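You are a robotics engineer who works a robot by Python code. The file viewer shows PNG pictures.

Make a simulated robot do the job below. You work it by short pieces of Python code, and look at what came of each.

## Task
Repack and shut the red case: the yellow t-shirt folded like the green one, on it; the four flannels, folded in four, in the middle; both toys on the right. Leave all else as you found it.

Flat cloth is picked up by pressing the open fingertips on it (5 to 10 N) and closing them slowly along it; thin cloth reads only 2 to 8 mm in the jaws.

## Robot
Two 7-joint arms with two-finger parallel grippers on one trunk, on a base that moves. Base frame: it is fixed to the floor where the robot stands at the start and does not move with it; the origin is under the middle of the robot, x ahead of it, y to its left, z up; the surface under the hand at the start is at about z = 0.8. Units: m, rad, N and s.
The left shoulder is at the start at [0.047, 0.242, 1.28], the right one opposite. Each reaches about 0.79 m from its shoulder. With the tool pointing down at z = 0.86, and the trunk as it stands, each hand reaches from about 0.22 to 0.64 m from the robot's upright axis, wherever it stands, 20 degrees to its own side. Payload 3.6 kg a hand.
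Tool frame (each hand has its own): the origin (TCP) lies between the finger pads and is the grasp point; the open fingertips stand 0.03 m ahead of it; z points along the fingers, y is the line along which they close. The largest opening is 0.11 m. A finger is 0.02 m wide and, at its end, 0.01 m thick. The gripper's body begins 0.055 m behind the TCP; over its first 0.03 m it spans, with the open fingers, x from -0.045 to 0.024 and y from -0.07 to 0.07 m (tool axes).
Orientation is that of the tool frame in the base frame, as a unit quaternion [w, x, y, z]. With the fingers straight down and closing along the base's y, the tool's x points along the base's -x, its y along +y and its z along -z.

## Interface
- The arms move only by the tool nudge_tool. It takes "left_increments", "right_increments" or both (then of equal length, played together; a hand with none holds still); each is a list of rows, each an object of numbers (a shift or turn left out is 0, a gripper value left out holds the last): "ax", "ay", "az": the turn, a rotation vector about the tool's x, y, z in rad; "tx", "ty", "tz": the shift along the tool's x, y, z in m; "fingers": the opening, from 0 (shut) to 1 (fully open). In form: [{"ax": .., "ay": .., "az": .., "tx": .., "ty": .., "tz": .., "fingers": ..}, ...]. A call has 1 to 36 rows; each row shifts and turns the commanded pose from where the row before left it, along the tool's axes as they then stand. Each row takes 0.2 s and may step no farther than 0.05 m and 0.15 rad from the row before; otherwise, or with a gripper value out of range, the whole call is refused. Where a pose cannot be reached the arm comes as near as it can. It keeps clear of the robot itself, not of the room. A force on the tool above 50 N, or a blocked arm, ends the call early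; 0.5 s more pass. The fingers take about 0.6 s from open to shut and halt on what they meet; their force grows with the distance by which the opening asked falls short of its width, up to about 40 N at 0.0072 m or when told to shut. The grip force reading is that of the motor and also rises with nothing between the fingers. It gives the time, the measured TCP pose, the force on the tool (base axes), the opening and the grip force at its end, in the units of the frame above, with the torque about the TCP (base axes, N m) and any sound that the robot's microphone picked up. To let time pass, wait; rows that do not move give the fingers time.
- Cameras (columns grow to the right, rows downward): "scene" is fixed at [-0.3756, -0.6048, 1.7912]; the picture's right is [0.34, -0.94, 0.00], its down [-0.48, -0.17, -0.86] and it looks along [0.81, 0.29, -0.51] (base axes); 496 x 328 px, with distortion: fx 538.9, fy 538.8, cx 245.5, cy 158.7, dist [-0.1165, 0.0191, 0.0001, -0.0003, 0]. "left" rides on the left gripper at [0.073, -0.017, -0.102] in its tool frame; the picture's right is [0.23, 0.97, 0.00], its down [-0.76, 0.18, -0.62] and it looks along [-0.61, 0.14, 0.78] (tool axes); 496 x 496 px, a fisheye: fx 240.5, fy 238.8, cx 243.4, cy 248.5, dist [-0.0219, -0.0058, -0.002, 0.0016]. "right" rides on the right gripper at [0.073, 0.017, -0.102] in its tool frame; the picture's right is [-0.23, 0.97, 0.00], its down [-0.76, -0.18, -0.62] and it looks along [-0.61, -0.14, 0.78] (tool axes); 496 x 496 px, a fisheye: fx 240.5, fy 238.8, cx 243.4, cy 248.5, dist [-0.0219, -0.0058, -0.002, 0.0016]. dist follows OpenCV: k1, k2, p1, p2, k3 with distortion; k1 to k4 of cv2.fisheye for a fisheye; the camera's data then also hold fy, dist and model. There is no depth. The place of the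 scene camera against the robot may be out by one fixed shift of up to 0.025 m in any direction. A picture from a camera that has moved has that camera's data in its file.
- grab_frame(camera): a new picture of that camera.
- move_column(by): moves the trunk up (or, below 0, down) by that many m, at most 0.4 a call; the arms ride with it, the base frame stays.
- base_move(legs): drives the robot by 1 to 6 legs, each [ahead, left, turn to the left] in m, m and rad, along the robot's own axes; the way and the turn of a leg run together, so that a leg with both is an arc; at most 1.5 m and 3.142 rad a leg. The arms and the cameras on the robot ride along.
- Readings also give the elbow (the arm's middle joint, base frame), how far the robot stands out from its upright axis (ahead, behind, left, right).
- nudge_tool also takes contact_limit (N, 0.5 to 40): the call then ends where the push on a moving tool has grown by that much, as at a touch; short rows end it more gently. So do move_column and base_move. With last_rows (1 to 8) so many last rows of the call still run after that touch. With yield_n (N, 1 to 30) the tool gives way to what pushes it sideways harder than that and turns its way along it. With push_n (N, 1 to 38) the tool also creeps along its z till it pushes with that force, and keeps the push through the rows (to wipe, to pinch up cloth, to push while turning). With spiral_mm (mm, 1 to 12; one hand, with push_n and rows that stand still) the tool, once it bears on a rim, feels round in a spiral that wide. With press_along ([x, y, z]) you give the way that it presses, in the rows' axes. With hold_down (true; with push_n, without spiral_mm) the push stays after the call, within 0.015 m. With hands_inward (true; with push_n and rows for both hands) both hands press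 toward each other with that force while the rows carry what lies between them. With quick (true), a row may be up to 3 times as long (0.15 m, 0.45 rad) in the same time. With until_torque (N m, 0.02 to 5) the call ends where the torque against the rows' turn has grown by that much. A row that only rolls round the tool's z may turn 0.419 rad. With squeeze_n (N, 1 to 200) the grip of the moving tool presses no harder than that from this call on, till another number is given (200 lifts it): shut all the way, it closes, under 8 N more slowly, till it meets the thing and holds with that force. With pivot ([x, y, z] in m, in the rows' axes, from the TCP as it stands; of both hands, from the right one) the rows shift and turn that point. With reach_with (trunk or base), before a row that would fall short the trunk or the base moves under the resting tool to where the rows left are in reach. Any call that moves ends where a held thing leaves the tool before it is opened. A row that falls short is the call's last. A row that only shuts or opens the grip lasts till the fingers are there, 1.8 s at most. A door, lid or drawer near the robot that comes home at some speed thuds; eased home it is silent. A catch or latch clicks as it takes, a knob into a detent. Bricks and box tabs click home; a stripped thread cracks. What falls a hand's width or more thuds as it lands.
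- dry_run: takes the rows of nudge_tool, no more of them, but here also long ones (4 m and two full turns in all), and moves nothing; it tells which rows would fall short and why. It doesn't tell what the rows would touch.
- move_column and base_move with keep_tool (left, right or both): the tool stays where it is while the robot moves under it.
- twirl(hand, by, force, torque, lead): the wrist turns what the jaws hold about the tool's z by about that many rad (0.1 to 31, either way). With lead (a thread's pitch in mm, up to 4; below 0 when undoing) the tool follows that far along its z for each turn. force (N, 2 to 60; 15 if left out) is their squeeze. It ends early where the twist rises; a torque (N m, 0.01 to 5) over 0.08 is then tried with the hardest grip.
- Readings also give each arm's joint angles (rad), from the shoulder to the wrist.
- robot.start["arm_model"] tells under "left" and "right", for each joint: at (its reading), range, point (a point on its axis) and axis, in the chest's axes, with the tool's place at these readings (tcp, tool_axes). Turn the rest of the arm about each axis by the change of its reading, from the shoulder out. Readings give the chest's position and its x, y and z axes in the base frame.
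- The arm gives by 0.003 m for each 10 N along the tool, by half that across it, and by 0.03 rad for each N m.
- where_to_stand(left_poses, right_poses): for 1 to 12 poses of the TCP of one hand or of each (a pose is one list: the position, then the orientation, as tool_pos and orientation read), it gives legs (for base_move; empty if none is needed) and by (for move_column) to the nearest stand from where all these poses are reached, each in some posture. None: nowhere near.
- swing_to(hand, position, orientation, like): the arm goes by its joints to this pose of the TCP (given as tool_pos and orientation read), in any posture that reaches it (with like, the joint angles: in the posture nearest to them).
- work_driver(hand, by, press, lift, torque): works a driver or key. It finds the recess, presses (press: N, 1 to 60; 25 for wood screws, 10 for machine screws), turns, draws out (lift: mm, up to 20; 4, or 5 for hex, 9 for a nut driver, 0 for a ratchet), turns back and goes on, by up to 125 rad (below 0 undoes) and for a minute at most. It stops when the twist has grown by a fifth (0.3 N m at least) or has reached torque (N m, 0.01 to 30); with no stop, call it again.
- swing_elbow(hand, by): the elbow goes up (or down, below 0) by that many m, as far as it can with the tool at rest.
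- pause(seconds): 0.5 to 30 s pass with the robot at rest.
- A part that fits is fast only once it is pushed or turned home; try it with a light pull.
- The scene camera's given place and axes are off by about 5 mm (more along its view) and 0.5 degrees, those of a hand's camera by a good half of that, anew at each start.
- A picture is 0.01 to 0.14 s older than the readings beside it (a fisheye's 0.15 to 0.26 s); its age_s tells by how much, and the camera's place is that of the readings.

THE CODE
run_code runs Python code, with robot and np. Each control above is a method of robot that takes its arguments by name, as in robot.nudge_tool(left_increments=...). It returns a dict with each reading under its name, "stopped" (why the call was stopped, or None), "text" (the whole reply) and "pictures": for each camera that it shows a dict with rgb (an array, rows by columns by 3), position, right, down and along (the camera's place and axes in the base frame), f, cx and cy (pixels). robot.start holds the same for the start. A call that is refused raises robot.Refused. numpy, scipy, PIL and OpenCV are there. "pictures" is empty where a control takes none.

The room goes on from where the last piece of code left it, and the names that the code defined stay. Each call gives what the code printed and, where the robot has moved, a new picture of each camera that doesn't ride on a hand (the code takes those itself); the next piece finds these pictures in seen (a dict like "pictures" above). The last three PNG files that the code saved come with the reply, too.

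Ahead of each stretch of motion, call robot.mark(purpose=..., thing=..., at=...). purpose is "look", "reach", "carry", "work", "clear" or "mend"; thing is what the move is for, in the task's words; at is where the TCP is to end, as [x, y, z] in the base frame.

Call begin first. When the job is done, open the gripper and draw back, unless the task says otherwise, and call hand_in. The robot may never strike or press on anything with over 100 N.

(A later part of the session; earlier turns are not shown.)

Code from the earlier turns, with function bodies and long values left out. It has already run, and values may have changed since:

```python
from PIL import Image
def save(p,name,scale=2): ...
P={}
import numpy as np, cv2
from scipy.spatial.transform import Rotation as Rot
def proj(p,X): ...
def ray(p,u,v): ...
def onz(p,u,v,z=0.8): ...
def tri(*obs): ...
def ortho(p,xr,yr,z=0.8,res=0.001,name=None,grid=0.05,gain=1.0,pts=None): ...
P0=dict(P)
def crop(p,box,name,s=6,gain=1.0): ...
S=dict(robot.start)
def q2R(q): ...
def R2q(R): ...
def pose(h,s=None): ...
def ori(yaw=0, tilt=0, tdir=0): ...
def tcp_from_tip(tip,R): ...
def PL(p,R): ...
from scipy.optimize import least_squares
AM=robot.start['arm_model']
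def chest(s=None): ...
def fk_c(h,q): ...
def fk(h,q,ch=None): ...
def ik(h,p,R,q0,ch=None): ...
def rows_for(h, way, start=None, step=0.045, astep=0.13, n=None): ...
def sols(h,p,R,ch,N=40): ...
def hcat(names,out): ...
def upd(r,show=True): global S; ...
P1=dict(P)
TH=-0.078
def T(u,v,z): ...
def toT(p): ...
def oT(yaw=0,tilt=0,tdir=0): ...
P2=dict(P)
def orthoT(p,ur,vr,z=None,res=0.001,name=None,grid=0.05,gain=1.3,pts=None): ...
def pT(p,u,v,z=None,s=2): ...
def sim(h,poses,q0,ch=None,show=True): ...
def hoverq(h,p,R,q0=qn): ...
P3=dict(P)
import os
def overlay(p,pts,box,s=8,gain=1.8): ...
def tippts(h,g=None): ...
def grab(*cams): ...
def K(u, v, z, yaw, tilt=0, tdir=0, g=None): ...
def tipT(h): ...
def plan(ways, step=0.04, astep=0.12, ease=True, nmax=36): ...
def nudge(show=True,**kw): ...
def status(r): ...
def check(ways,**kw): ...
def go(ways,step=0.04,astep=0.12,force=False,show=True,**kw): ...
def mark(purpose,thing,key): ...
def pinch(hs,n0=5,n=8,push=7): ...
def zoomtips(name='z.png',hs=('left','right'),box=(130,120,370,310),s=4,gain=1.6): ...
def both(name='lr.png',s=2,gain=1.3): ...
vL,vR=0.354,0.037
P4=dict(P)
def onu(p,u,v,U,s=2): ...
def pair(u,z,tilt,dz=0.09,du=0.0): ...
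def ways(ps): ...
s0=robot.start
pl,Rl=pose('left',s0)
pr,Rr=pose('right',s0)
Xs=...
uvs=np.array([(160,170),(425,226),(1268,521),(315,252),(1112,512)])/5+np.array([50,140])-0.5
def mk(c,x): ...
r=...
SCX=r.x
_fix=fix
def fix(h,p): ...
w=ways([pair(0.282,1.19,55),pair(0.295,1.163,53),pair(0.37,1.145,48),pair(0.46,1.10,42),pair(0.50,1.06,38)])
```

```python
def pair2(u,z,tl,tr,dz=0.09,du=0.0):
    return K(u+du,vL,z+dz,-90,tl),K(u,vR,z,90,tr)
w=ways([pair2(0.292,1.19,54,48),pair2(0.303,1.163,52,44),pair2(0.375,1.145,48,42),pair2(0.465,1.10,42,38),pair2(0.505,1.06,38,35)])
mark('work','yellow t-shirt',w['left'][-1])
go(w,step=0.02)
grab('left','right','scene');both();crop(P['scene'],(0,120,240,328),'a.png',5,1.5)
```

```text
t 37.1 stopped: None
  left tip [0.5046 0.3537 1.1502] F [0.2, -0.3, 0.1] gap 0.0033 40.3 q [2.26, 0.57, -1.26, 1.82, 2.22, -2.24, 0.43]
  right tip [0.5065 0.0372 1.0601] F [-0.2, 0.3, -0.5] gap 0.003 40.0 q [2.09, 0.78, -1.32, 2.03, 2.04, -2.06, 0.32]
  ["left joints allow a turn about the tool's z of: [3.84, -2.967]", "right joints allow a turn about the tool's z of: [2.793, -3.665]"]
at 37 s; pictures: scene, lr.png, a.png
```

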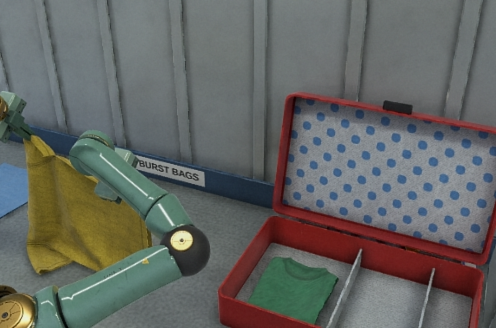

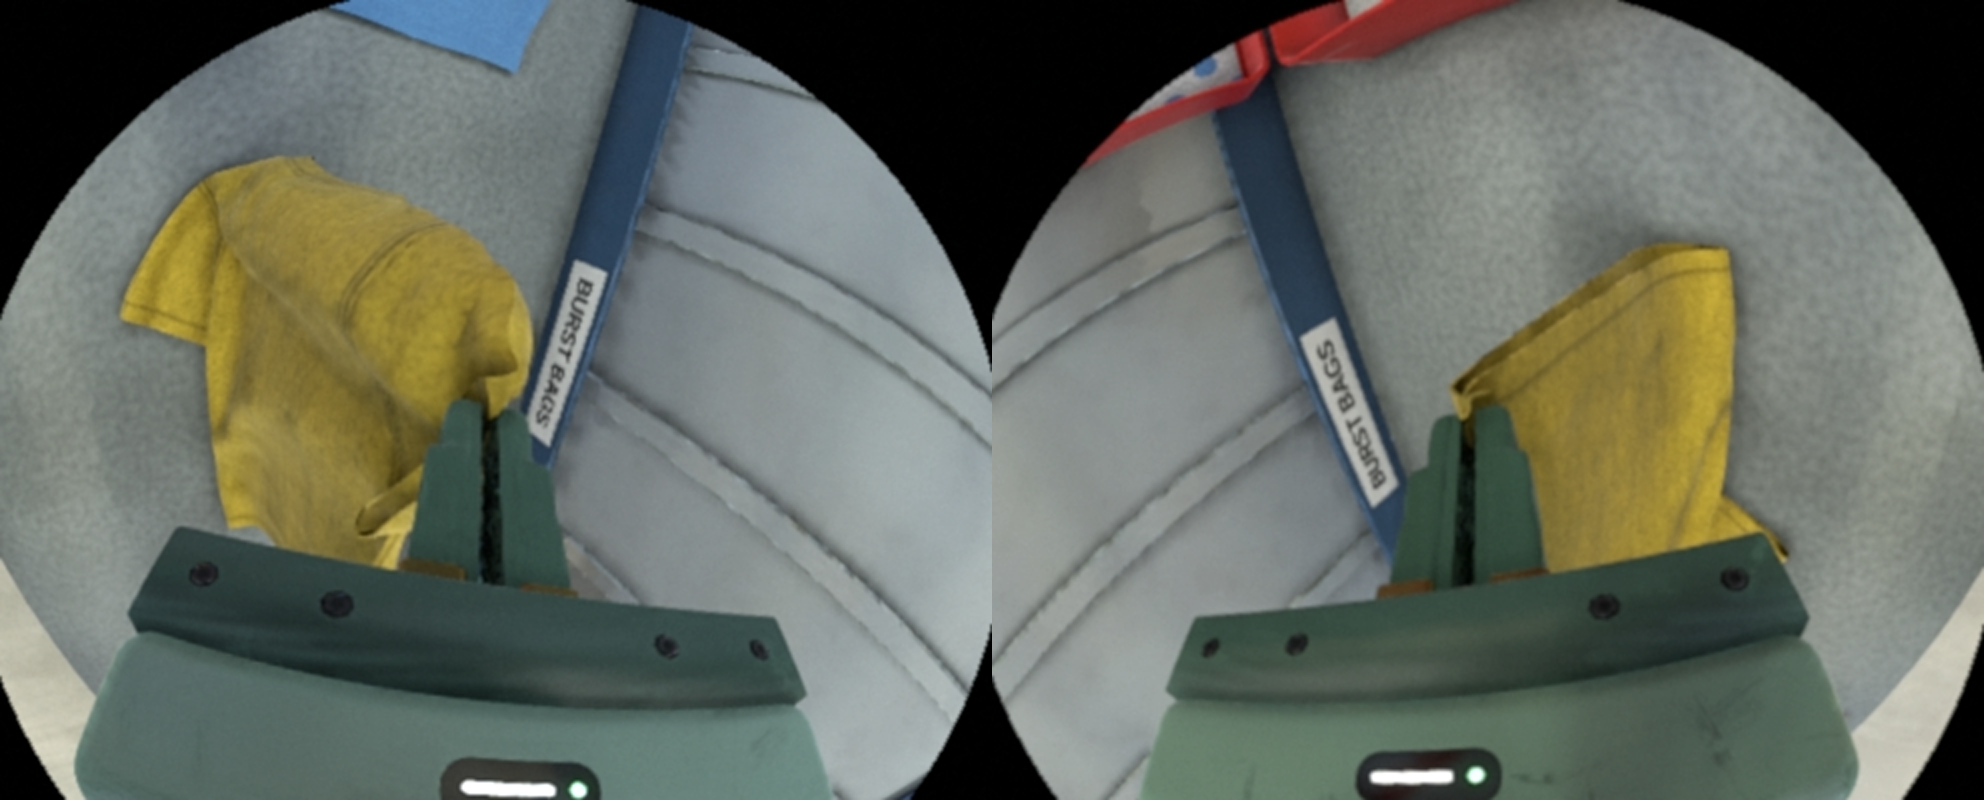

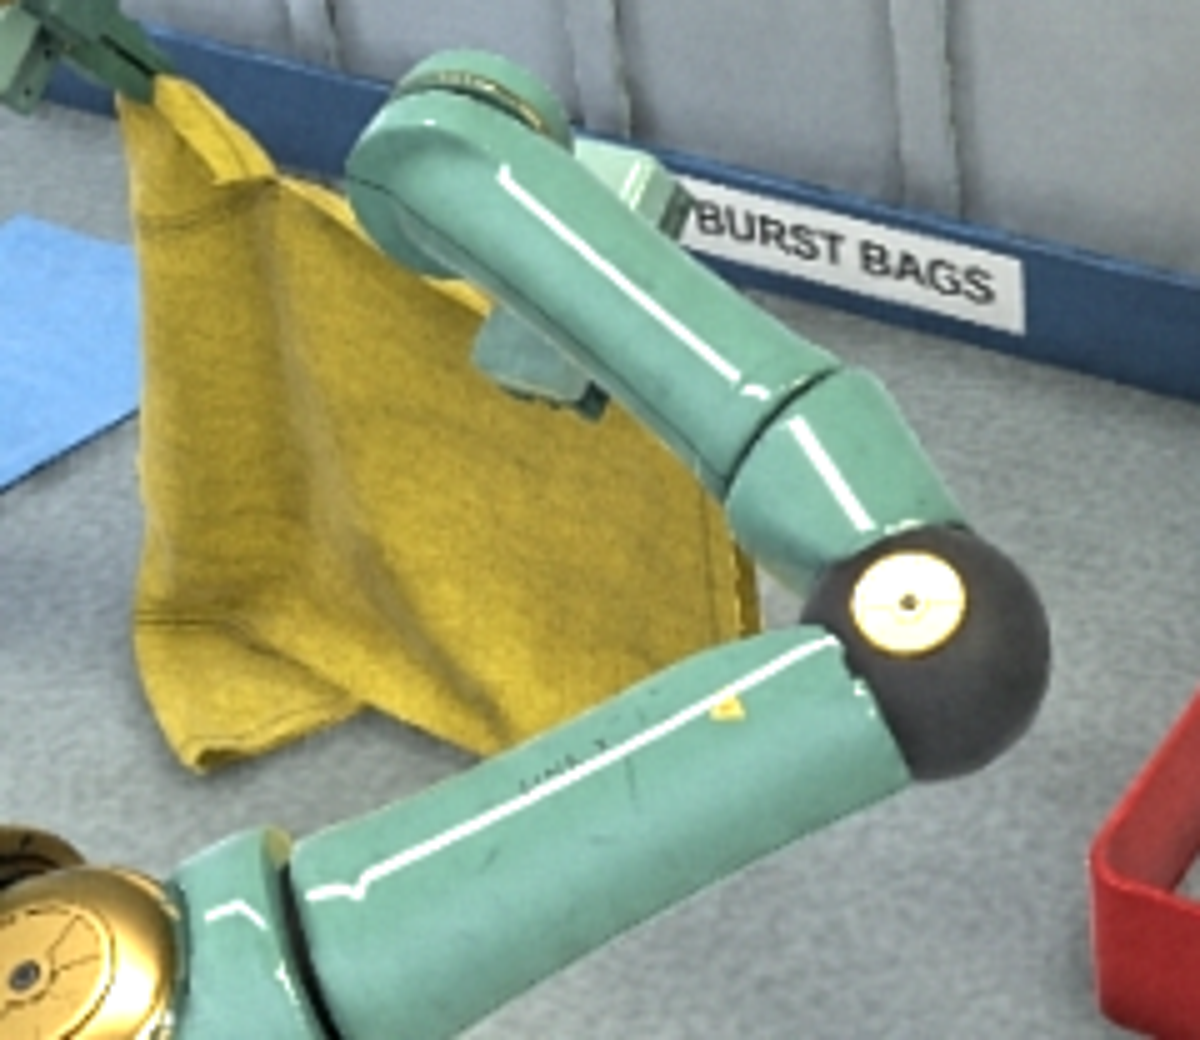

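```python
P5=dict(P)
print('sleeve tip',pT(P['left'],121,317),toT(tri((P['left'],121/2,317/2),(P['scene'],40,274))[0]))
print('armpit',pT(P['left'],207,343),pT(P['right'],1722-992,497))
print('hem',pT(P['right'],1728-992,249),pT(P['left'],228,526))
orthoT(P['left'],(0.25,0.8),(-0.05,0.6),name='a.png');orthoT(P['right'],(0.25,0.8),(-0.05,0.6),name='b.png');hcat(['a.png','b.png'],'g.png');os.remove('a.png');os.remove('b.png')
```

```text
sleeve tip [0.38252794 0.29530935 0.803     ] [0.38219985 0.29708349 0.80743876]
armpit [0.46579701 0.25289699 0.803     ] [0.46322534 0.25595817 0.803     ]
hem [0.4649792  0.02672102 0.803     ] [0.46668122 0.01609114 0.803     ]
at 37 s; pictures: g.png
```

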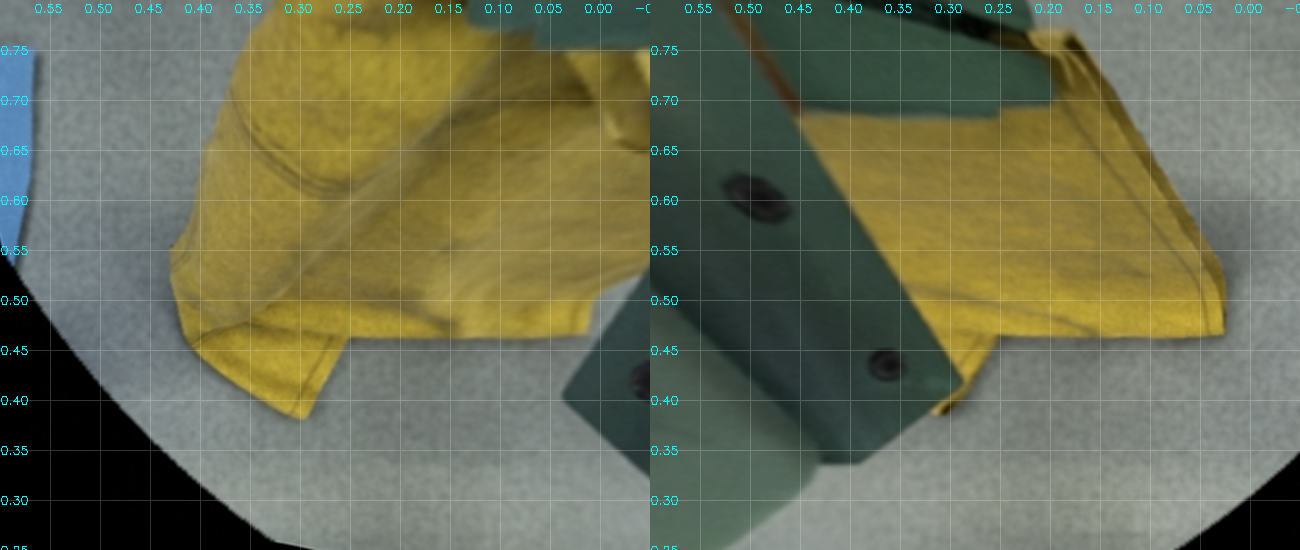

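```python
w={'left':[K(0.60,vL+0.002,1.09,-90,40),K(0.70,vL+0.004,1.005,-90,42),K(0.755,vL+0.004,0.94,-90,43)],
   'right':[K(0.59,vR,1.005,90,35),K(0.675,vR,0.93,90,35),K(0.72,vR,0.875,90,35)]}
mark('work','yellow t-shirt',w['left'][-1])
go(w,step=0.02)
grab('left','right','scene');both();crop(P['scene'],(0,120,240,328),'a.png',5,1.5)
```

```text
t 41.5 stopped: None
  left tip [0.7548 0.3585 0.9404] F [0.0, -0.3, 0.2] gap 0.0033 40.0 q [1.7, 0.24, -1.17, 0.96, 1.19, -1.42, -0.47]
  right tip [0.7188 0.0373 0.8741] F [-0.6, 0.0, -0.4] gap 0.0033 39.9 q [1.64, 0.4, -1.26, 1.1, 1.34, -1.44, -0.45]
  ["left joints allow a turn about the tool's z of: [2.443, -4.189]", "right joints allow a turn about the tool's z of: [3.491, -2.443]"]
at 42 s; pictures: scene, lr.png, a.png
```

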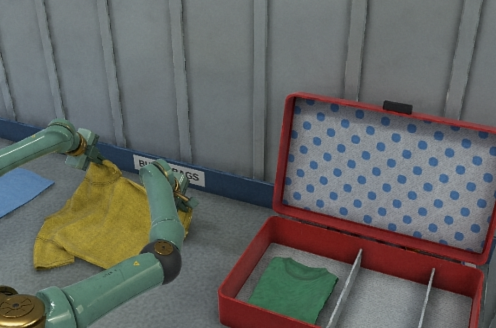

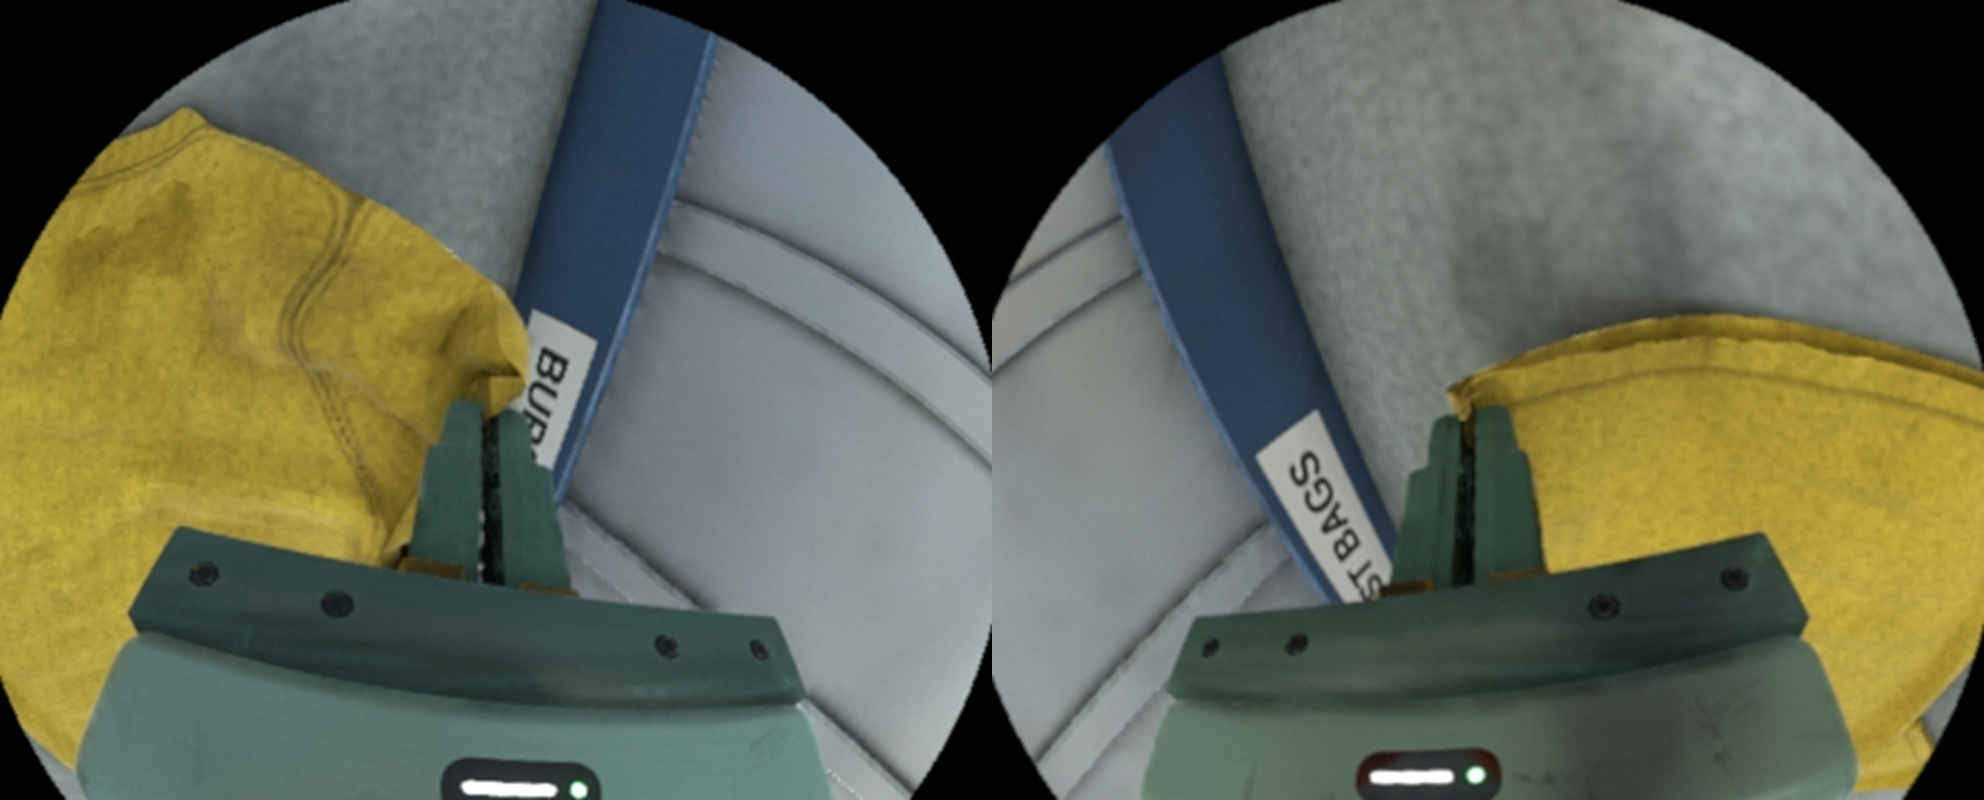

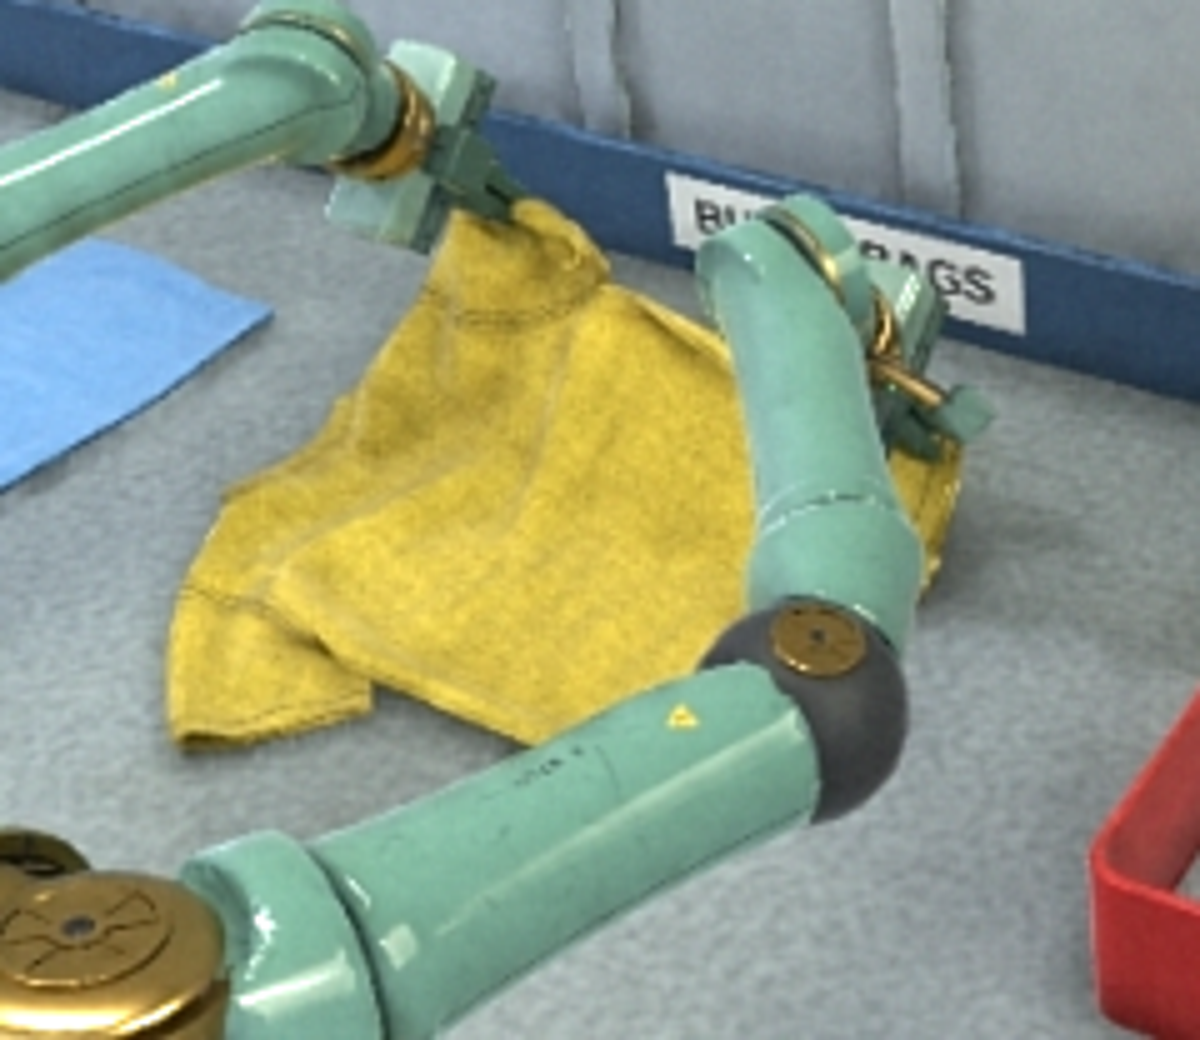

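```python
grab('left','right','scene');P6=dict(P)
print(tipT('left').round(3),tipT('right').round(3))
orthoT(P['scene'],(0.3,0.9),(-0.08,0.6),z=0.806,name='a.png');orthoT(P['left'],(0.3,0.9),(0.15,0.6),z=0.806,name='b.png');orthoT(P['right'],(0.3,0.9),(-0.08,0.4),z=0.806,name='c.png')
hcat(['a.png','b.png','c.png'],'g.png')
for n in 'abc': os.remove(n+'.png')
```

```text
[0.755 0.358 0.94 ] [0.719 0.037 0.874]
at 42 s; pictures: g.png
```

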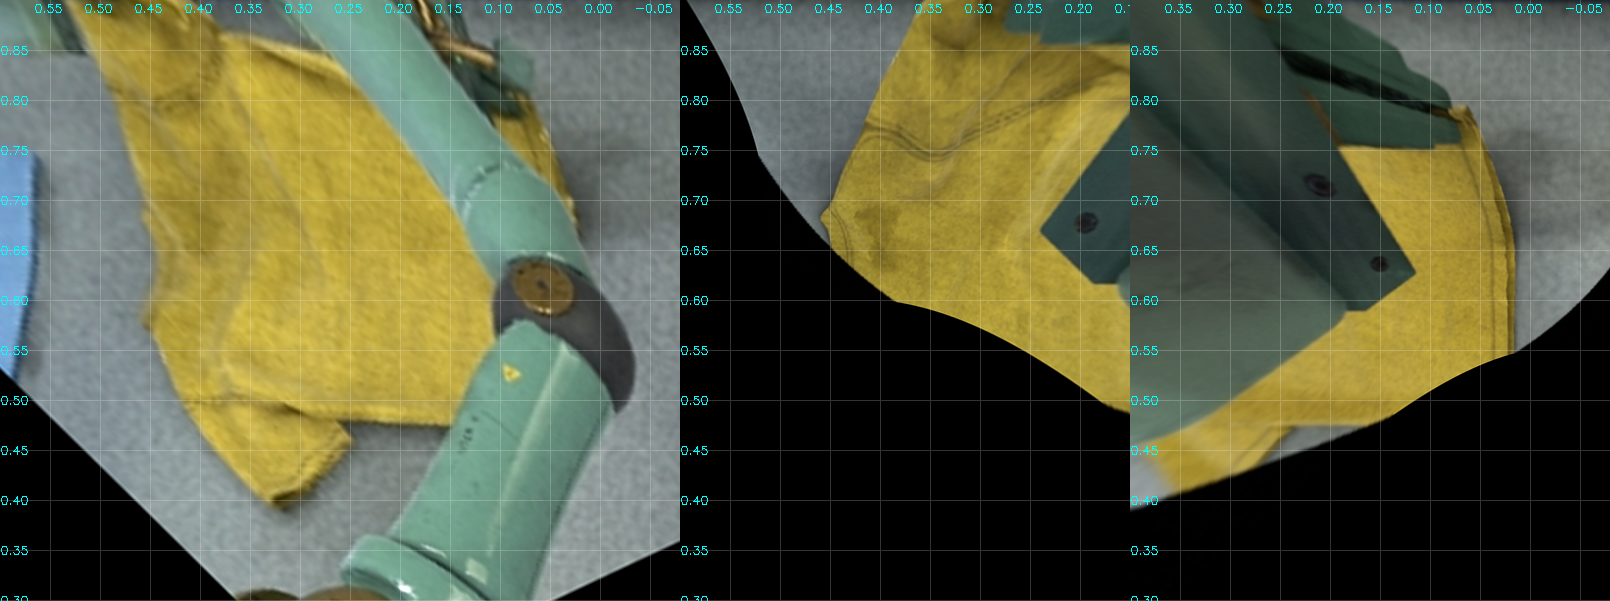

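```python
w={'left':[K(0.70,0.356,0.925,-90,38),K(0.64,0.354,0.875,-90,32),K(0.603,0.352,0.826,-90,28)],
   'right':[K(0.718,vR,0.856,90,33),K(0.703,vR,0.838,90,30),K(0.688,0.036,0.824,90,28)]}
mark('work','yellow t-shirt',w['left'][-1])
go(w,step=0.018)
grab('left','right','scene');both();crop(P['scene'],(0,120,240,328),'a.png',5,1.5)
```

```text
t 44.5 stopped: None
  left tip [0.6027 0.3522 0.8264] F [0.4, -0.1, 0.2] gap 0.0033 40.1 q [1.49, 0.48, -1.26, 1.59, 1.4, -1.77, 0.0]
  right tip [0.6881 0.0371 0.8246] F [-0.3, 0.0, -0.4] gap 0.003 39.7 q [1.57, 0.42, -1.28, 1.15, 1.4, -1.5, -0.41]
  ["left joints allow a turn about the tool's z of: [2.967, -3.84]", "right joints allow a turn about the tool's z of: [3.491, -2.618]"]
at 45 s; pictures: scene, lr.png, a.png
```

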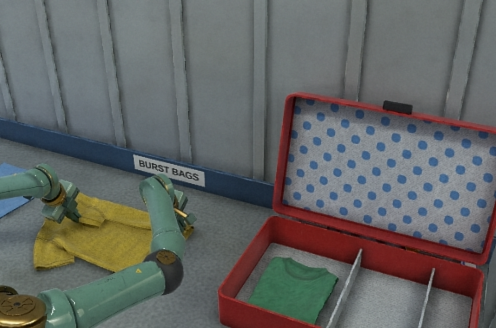

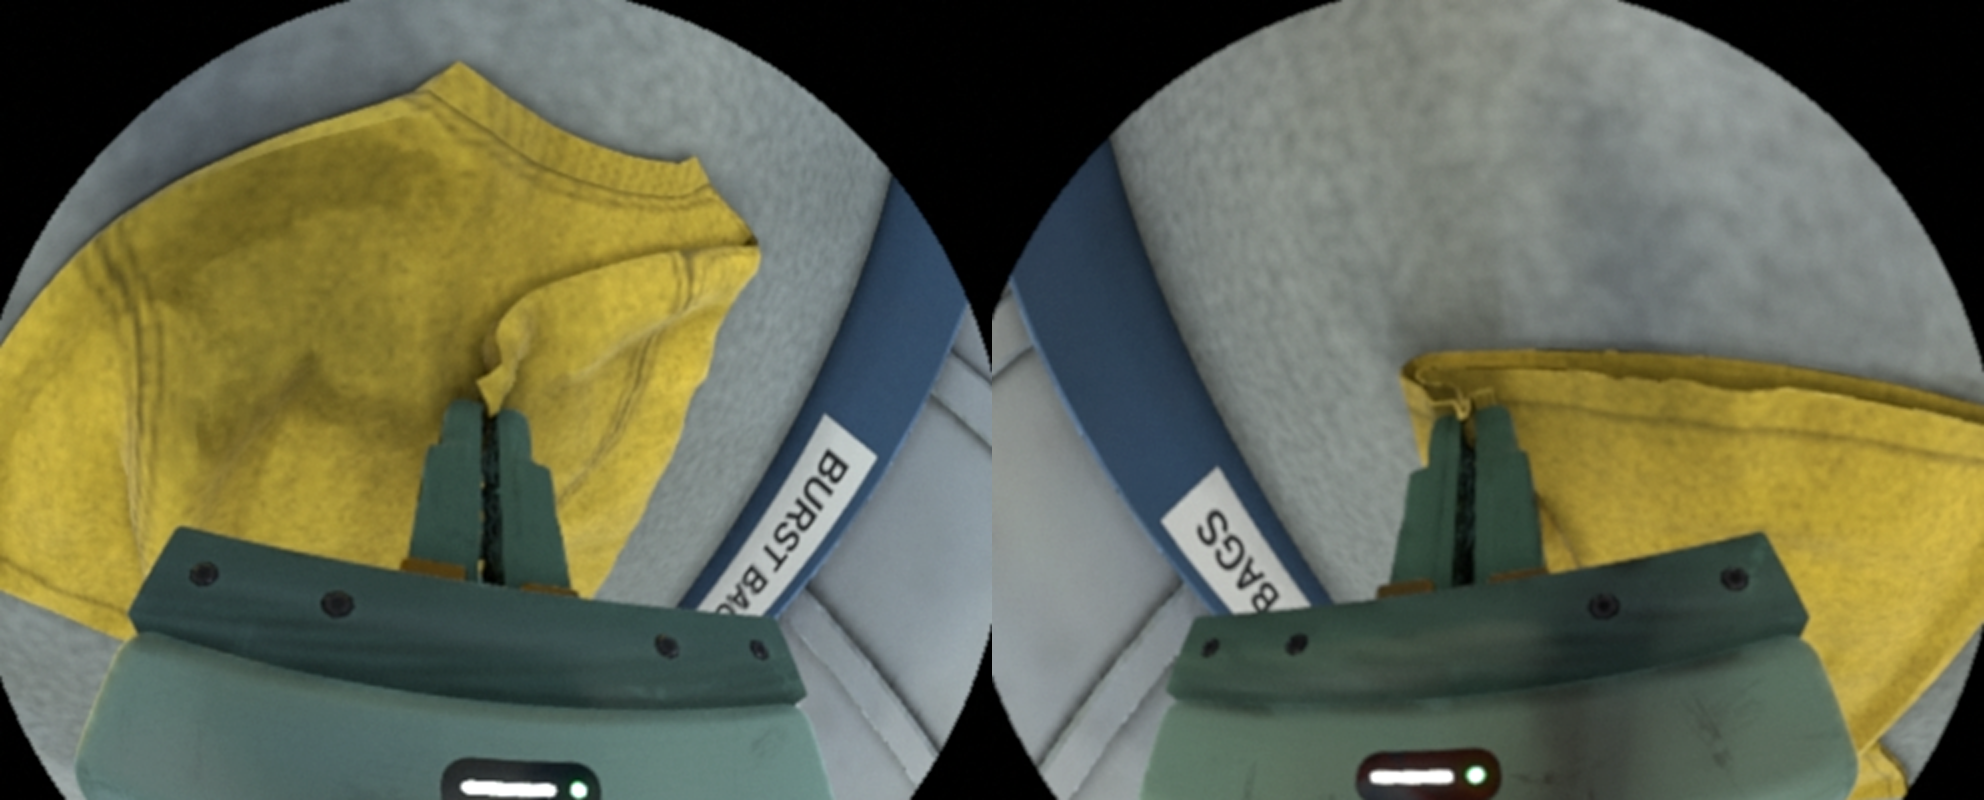

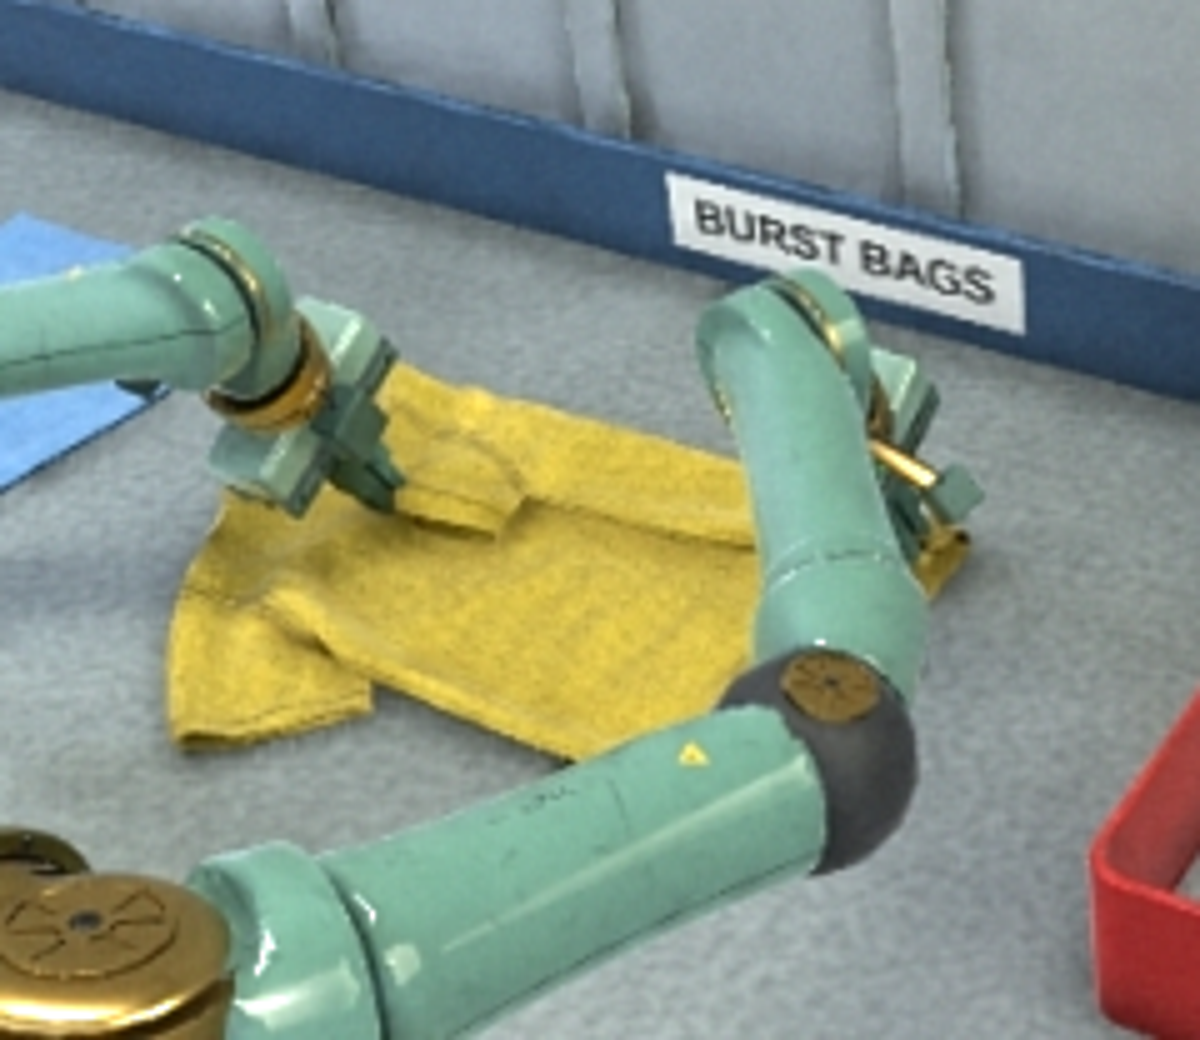

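```python
def multi(ur,vr,z=0.806,cams=('left','right','scene'),res=0.001,name='g.png',pts=None,gain=1.3):
    ims=[]
    for c in cams:
        orthoT(P[c],ur,vr,z=z,res=res,name='/tmp/_m.png',pts=pts,gain=gain);ims.append(np.array(Image.open('/tmp/_m.png')))
    Image.fromarray(np.hstack(ims)).save(name)
multi((0.33,0.83),(-0.05,0.55),z=0.81)
```

```text
at 45 s; pictures: _m.png, g.png
```

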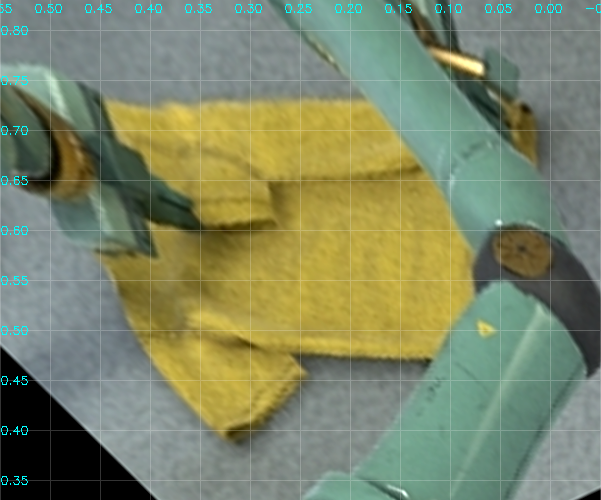

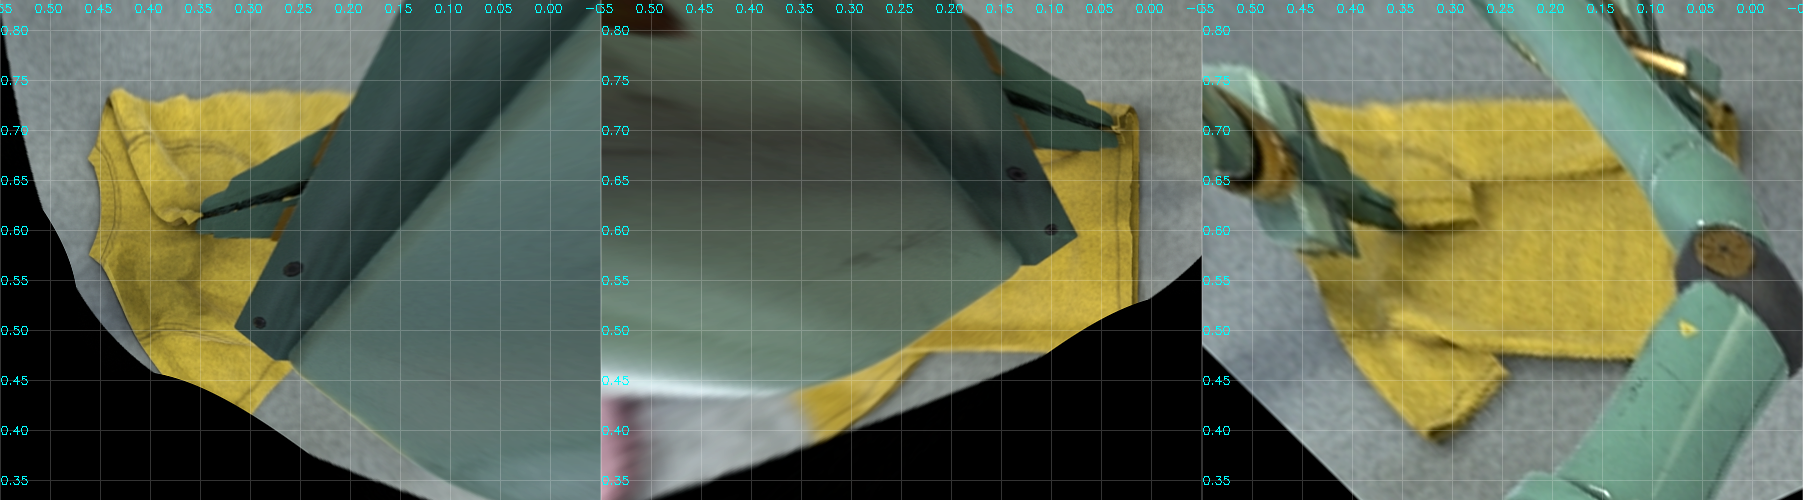

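```python
def multi(ur,vr,z=0.806,cams=('left','right','scene'),res=0.001,name='g.png',pts=None,gain=1.3):
    ims=[]
    for c in cams:
        orthoT(P[c],ur,vr,z=z,res=res,name='_m.png',pts=pts,gain=gain);ims.append(np.array(Image.open('_m.png')));os.remove('_m.png')
    Image.fromarray(np.hstack(ims)).save(name)
w={'left':[K(0.588,0.352,0.822,-90,28)],'right':[K(0.680,0.036,0.821,90,28)]}
go(w,step=0.01,show=False)
mark('clear','yellow t-shirt',K(0.42,0.32,0.92,-90))
nudge(left_increments=[{'fingers':0.3}],right_increments=[{'fingers':0.3}])
w={'left':[K(0.565,0.352,0.85,-90,26,g=0.04),K(0.50,0.34,0.91,-90,14,g=0.04),K(0.43,0.325,0.92,-90,0,g=0.04)],
   'right':[K(0.655,0.036,0.85,90,26,g=0.04),K(0.58,0.035,0.91,90,14,g=0.04),K(0.505,0.033,0.92,90,0,g=0.04)]}
go(w,step=0.03)
grab('left','right','scene');both();multi((0.33,0.83),(-0.05,0.55),z=0.808)
```

```text
t 46.7 stopped: None
  left tip [0.5884 0.3515 0.8215] F [0.1, -0.2, 0.2] gap 0.0333 0.0 q [1.47, 0.51, -1.26, 1.66, 1.39, -1.78, 0.05]
  right tip [0.6799 0.0351 0.8213] F [-0.1, 0.1, -0.2] gap 0.033 0.0 q [1.56, 0.45, -1.28, 1.2, 1.39, -1.51, -0.38]
  ["left joints allow a turn about the tool's z of: [2.967, -2.967]", "right joints allow a turn about the tool's z of: [3.491, -2.618]"]
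t 48.8 stopped: None
  left tip [0.43   0.3249 0.9204] F [-0.1, 0.4, 0.3] gap 0.0402 0.1 q [1.88, 0.53, -1.43, 1.86, 2.4, -2.14, 0.51]
  right tip [0.5051 0.0329 0.9192] F [0.2, -0.1, 0.1] gap 0.0402 0.0 q [1.87, 0.65, -1.42, 1.62, 2.35, -2.16, 0.15]
  ["left joints allow a turn about the tool's z of: [4.014, -3.491]", "right joints allow a turn about the tool's z of: [3.491, -3.665]"]
at 49 s; pictures: scene, lr.png, g.png
```

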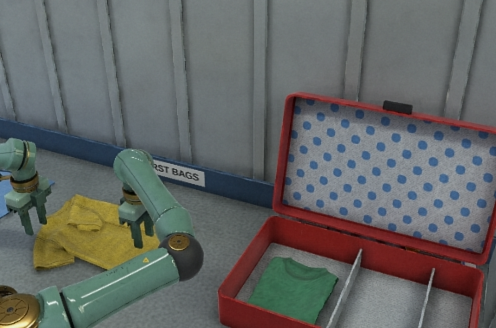

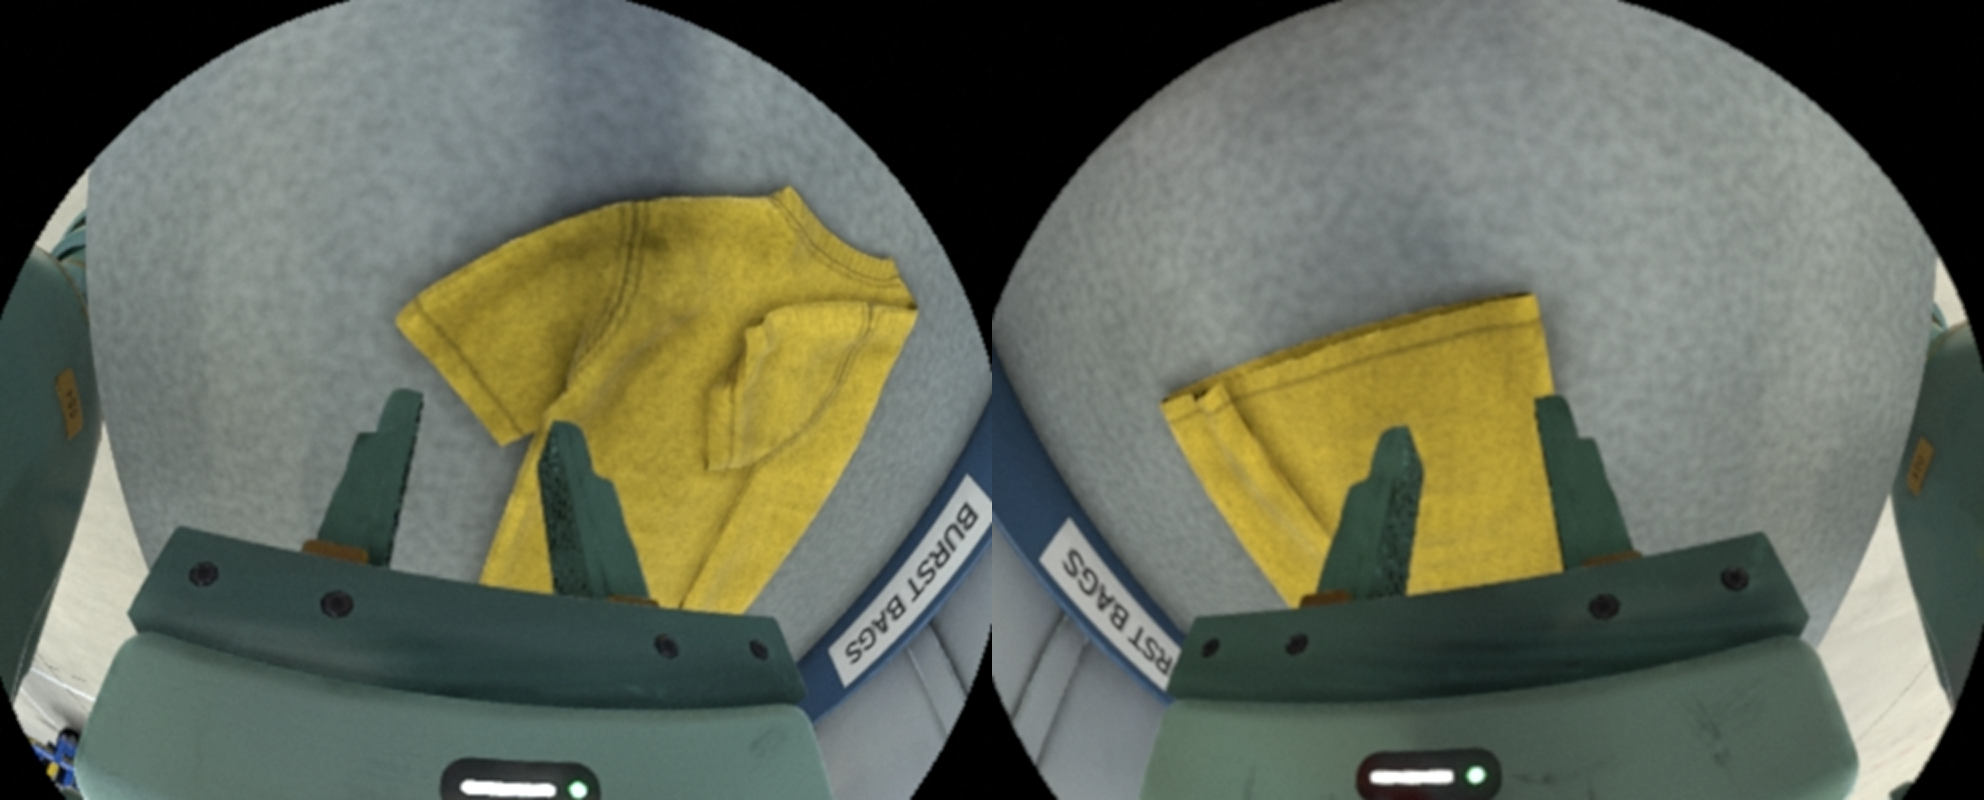

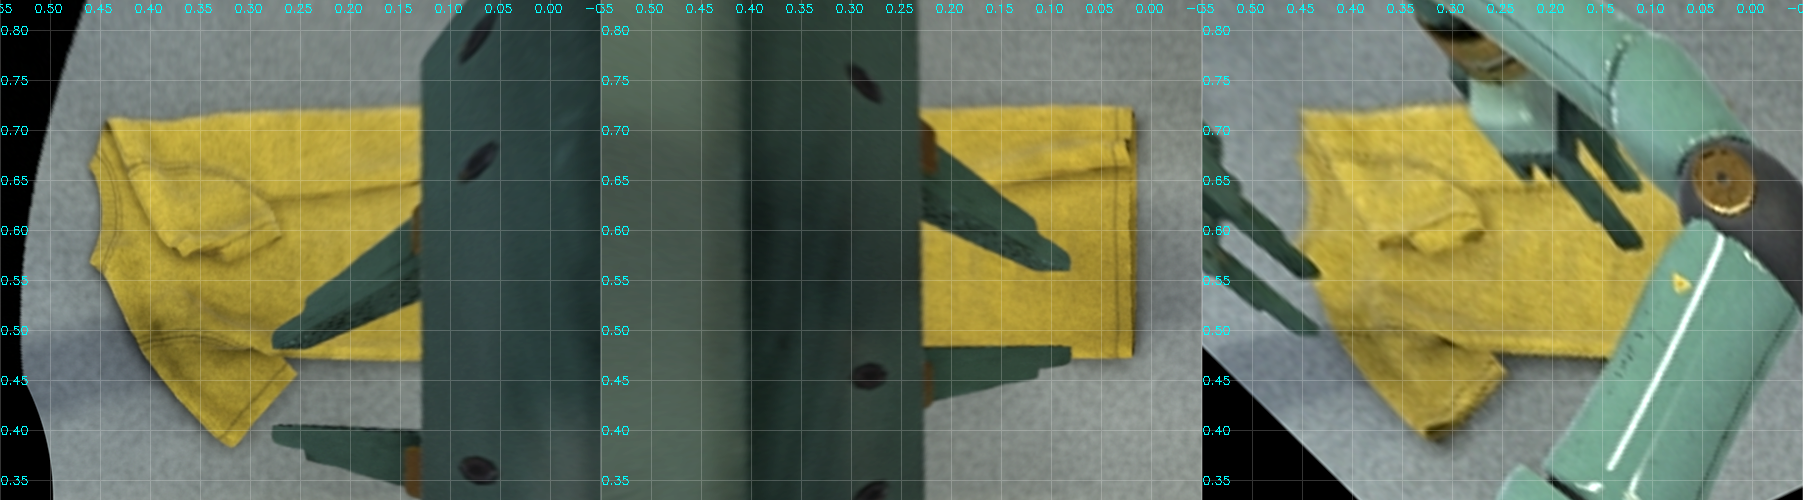

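```python
def WS(L=None,R=None):
    kw={}
    if L: kw['left_poses']=[PL(k[0],k[1]) for k in L]
    if R: kw['right_poses']=[PL(k[0],k[1]) for k in R]
    r=robot.where_to_stand(**kw);return r['text'].replace('\n','; ')
for uc in (0.63,0.52,0.46):
    L=[K(uc+0.07,0.045,0.803,-180),K(uc+0.07,0.24,0.99,-180,10,-90),K(uc+0.07,0.42,0.83,-180,22,-90)]
    R=[K(uc-0.07,0.045,0.803,0),K(uc-0.07,0.24,0.99,0,10,-90),K(uc-0.07,0.42,0.83,0,22,-90)]
    print(uc,WS(L,R))
def chest_at(u,v,hd,dz=0):
    # chest pose for the present trunk height, robot at table place u,v turned hd deg from square
    c,C=chest();x,y,th=S['robot x, y, heading']
    Q=Rot.from_euler('z',TH+np.radians(hd)-th).as_matrix()
    return T(u,v,0)+Q@(c-np.array([x,y,0]))+np.array([0,0,dz]),Q@C
def reachtab(L,R,ch):
    out=[]
    for h,ks in (('left',L),('right',R)):
        sh=ch[0]+ch[1]@np.array(AM[h]['point'][1])
        out.append([round(float(np.linalg.norm(k[0]-0.19*k[1].apply([0,0,1])-sh)),2) for k in ks])
    return out
uc=0.52
L=[K(uc+0.07,0.045,0.803,-180),K(uc+0.07,0.24,0.99,-180,10,-90),K(uc+0.07,0.42,0.83,-180,22,-90),K(uc+0.07,0.25,0.81,-180)]
R=[K(uc-0.07,0.045,0.803,0),K(uc-0.07,0.24,0.99,0,10,-90),K(uc-0.07,0.42,0.83,0,22,-90),K(uc-0.07,0.25,0.81,0)]
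for u,v,hd in [(-0.01,0.22,0),(-0.01,0.3,-20),(0,0.35,-25),(0,0.38,-30),(0.0,0.42,-35),(0.02,0.42,-40)]:
    print(u,v,hd,reachtab(L,R,chest_at(u,v,hd)))
```

```text
0.63 legs: None; by: None
0.52 legs: None; by: None
0.46 legs: None; by: None
-0.01 0.22 0 [[0.64, 0.54, 0.49, 0.53], [0.35, 0.47, 0.63, 0.44]]
-0.01 0.3 -20 [[0.61, 0.48, 0.41, 0.48], [0.44, 0.51, 0.64, 0.49]]
0 0.35 -25 [[0.61, 0.47, 0.39, 0.47], [0.45, 0.5, 0.61, 0.48]]
0 0.38 -30 [[0.61, 0.47, 0.37, 0.47], [0.48, 0.51, 0.61, 0.49]]
0.0 0.42 -35 [[0.62, 0.47, 0.36, 0.47], [0.51, 0.52, 0.6, 0.5]]
0.02 0.42 -40 [[0.59, 0.43, 0.33, 0.43], [0.51, 0.53, 0.6, 0.51]]
at 49 s; pictures: scene
```

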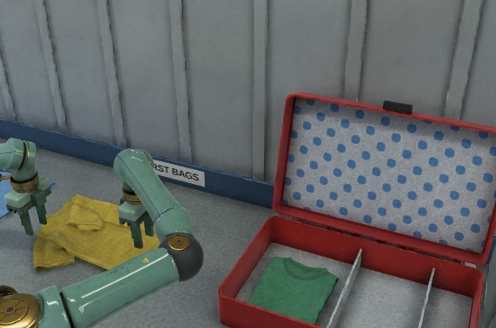

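```python
def segd(a,b,c,d,n=12):
    A=a+np.linspace(0,1,n)[:,None]*(b-a);B=c+np.linspace(0,1,n)[:,None]*(d-c)
    return np.linalg.norm(A[:,None]-B[None],axis=2).min()
def caps(h,q,ch):
    p,R,pts=fk(h,q,ch);z=R[:,2];x=R[:,0];y=R[:,1]
    b=p-0.085*z-0.01*x
    return [(pts[1],pts[3],0.05),(pts[3],pts[5],0.042),(pts[5],p-0.11*z,0.045),(b-0.05*y,b+0.05*y,0.037),(p-0.055*z,p+0.03*z,0.015),(p-0.13*z+0.05*x,p-0.105*z+0.075*x,0.022)]
def clear(qL,qR,ch):
    return min(segd(a,b,c,d)-r-s for a,b,r in caps('left',qL,ch) for c,d,s in caps('right',qR,ch))
def K2(u,v,z,yaw,lu=0,lv=0,g=None):
    # fingers lean by lu deg toward +u and lv deg toward +v
    t=np.degrees(np.arctan(np.hypot(np.tan(np.radians(lu)),np.tan(np.radians(lv)))))
    return K(u,v,z,yaw,t,np.degrees(np.arctan2(np.tan(np.radians(lv)),np.tan(np.radians(lu)))),g)
def test2(kl,kr,ch,ql=None,qr=None):
    ql,el=ik('left',kl[0],kl[1],np.array(ql if ql is not None else [1.8,0.5,-1.6,1.5,1.9,-1.7,-1.0]),ch)
    qr,er=ik('right',kr[0],kr[1],np.array(qr if qr is not None else [1.8,0.5,-1.6,1.5,1.9,-1.7,1.0]),ch)
    return ql,qr,'errs %.3f %.3f elbows %.2f %.2f q7 %.1f %.1f clear %.3f'%(el,er,ql[3],qr[3],ql[6],qr[6],clear(ql,qr,ch))
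uc=0.505
for hd in (0,-20,-35):
  for lean in (12,22):
    v0=0.2-hd*0.003
    print('heading',hd,'lean',lean)
    for v,z,lv,vb in [(0.045,0.803,0,v0),(0.165,0.98,-5,v0),(0.315,0.98,-12,v0+0.15),(0.42,0.83,-22,v0+0.15),(0.25,0.81,0,v0+0.15)]:
        print('  ',v,test2(K2(uc+0.07,v,z,-180,0,lv),K2(uc-0.07,v,z,0,lean,lv),chest_at(-0.025,vb,hd))[2])
```

```text
heading 0 lean 12
   0.045 errs 0.033 0.000 elbows 0.57 2.23 q7 -1.6 2.0 clear 0.049
   0.165 errs 0.000 0.000 elbows 0.92 1.92 q7 -1.4 2.1 clear 0.042
   0.315 errs 0.000 0.000 elbows 1.03 1.86 q7 -1.5 2.1 clear 0.051
   0.42 errs 0.000 0.000 elbows 1.41 1.40 q7 -1.8 2.2 clear 0.045
   0.25 errs 0.000 0.000 elbows 0.49 2.16 q7 -1.7 2.2 clear 0.043
heading 0 lean 22
   0.045 errs 0.033 0.000 elbows 0.57 2.36 q7 -1.6 2.2 clear 0.069
   0.165 errs 0.000 0.000 elbows 0.92 2.06 q7 -1.4 2.2 clear 0.054
   0.315 errs 0.000 0.000 elbows 1.03 1.99 q7 -1.5 2.2 clear 0.064
   0.42 errs 0.000 0.000 elbows 1.41 1.53 q7 -1.8 2.4 clear 0.073
   0.25 errs 0.000 0.000 elbows 0.49 2.28 q7 -1.7 2.3 clear 0.067
heading -20 lean 12
   0.045 errs 0.000 0.000 elbows 0.77 1.91 q7 -1.4 1.7 clear 0.070
   0.165 errs 0.000 0.000 elbows 1.36 1.66 q7 -1.2 1.8 clear 0.070
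   0.315 errs 0.000 0.000 elbows 1.45 1.61 q7 -1.2 1.8 clear 0.069
   0.42 errs 0.000 0.026 elbows 1.78 1.35 q7 -1.6 2.3 clear 0.074
   0.25 errs 0.000 0.000 elbows 1.12 1.86 q7 -1.3 1.8 clear 0.070
heading -20 lean 22
   0.045 errs 0.000 0.000 elbows 0.77 2.05 q7 -1.4 1.8 clear 0.090
   0.165 errs 0.000 0.000 elbows 1.36 1.83 q7 -1.2 1.9 clear 0.089
   0.315 errs 0.000 0.000 elbows 1.45 1.77 q7 -1.2 2.0 clear 0.087
   0.42 errs 0.000 0.016 elbows 1.78 1.45 q7 -1.6 2.4 clear 0.087
   0.25 errs 0.000 0.000 elbows 1.12 2.01 q7 -1.3 1.9 clear 0.090
heading -35 lean 12
   0.045 errs 0.000 0.000 elbows 1.11 1.60 q7 -1.2 1.4 clear 0.070
   0.165 errs 0.000 0.000 elbows 1.59 1.42 q7 -1.0 1.6 clear 0.070
   0.315 errs 0.000 0.000 elbows 1.66 1.37 q7 -1.1 1.6 clear 0.069
   0.42 errs 0.000 0.072 elbows 1.98 1.46 q7 -1.5 2.0 clear 0.099
   0.25 errs 0.000 0.000 elbows 1.37 1.58 q7 -1.1 1.5 clear 0.070
heading -35 lean 22
   0.045 errs 0.000 0.000 elbows 1.11 1.77 q7 -1.2 1.4 clear 0.090
   0.165 errs 0.000 0.000 elbows 1.59 1.62 q7 -1.0 1.7 clear 0.089
   0.315 errs 0.000 0.000 elbows 1.66 1.57 q7 -1.1 1.7 clear 0.087
   0.42 errs 0.000 0.058 elbows 1.98 1.54 q7 -1.5 2.0 clear 0.107
   0.25 errs 0.000 0.000 elbows 1.37 1.75 q7 -1.1 1.6 clear 0.090
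at 49 s; pictures: none, as the robot has not moved
```

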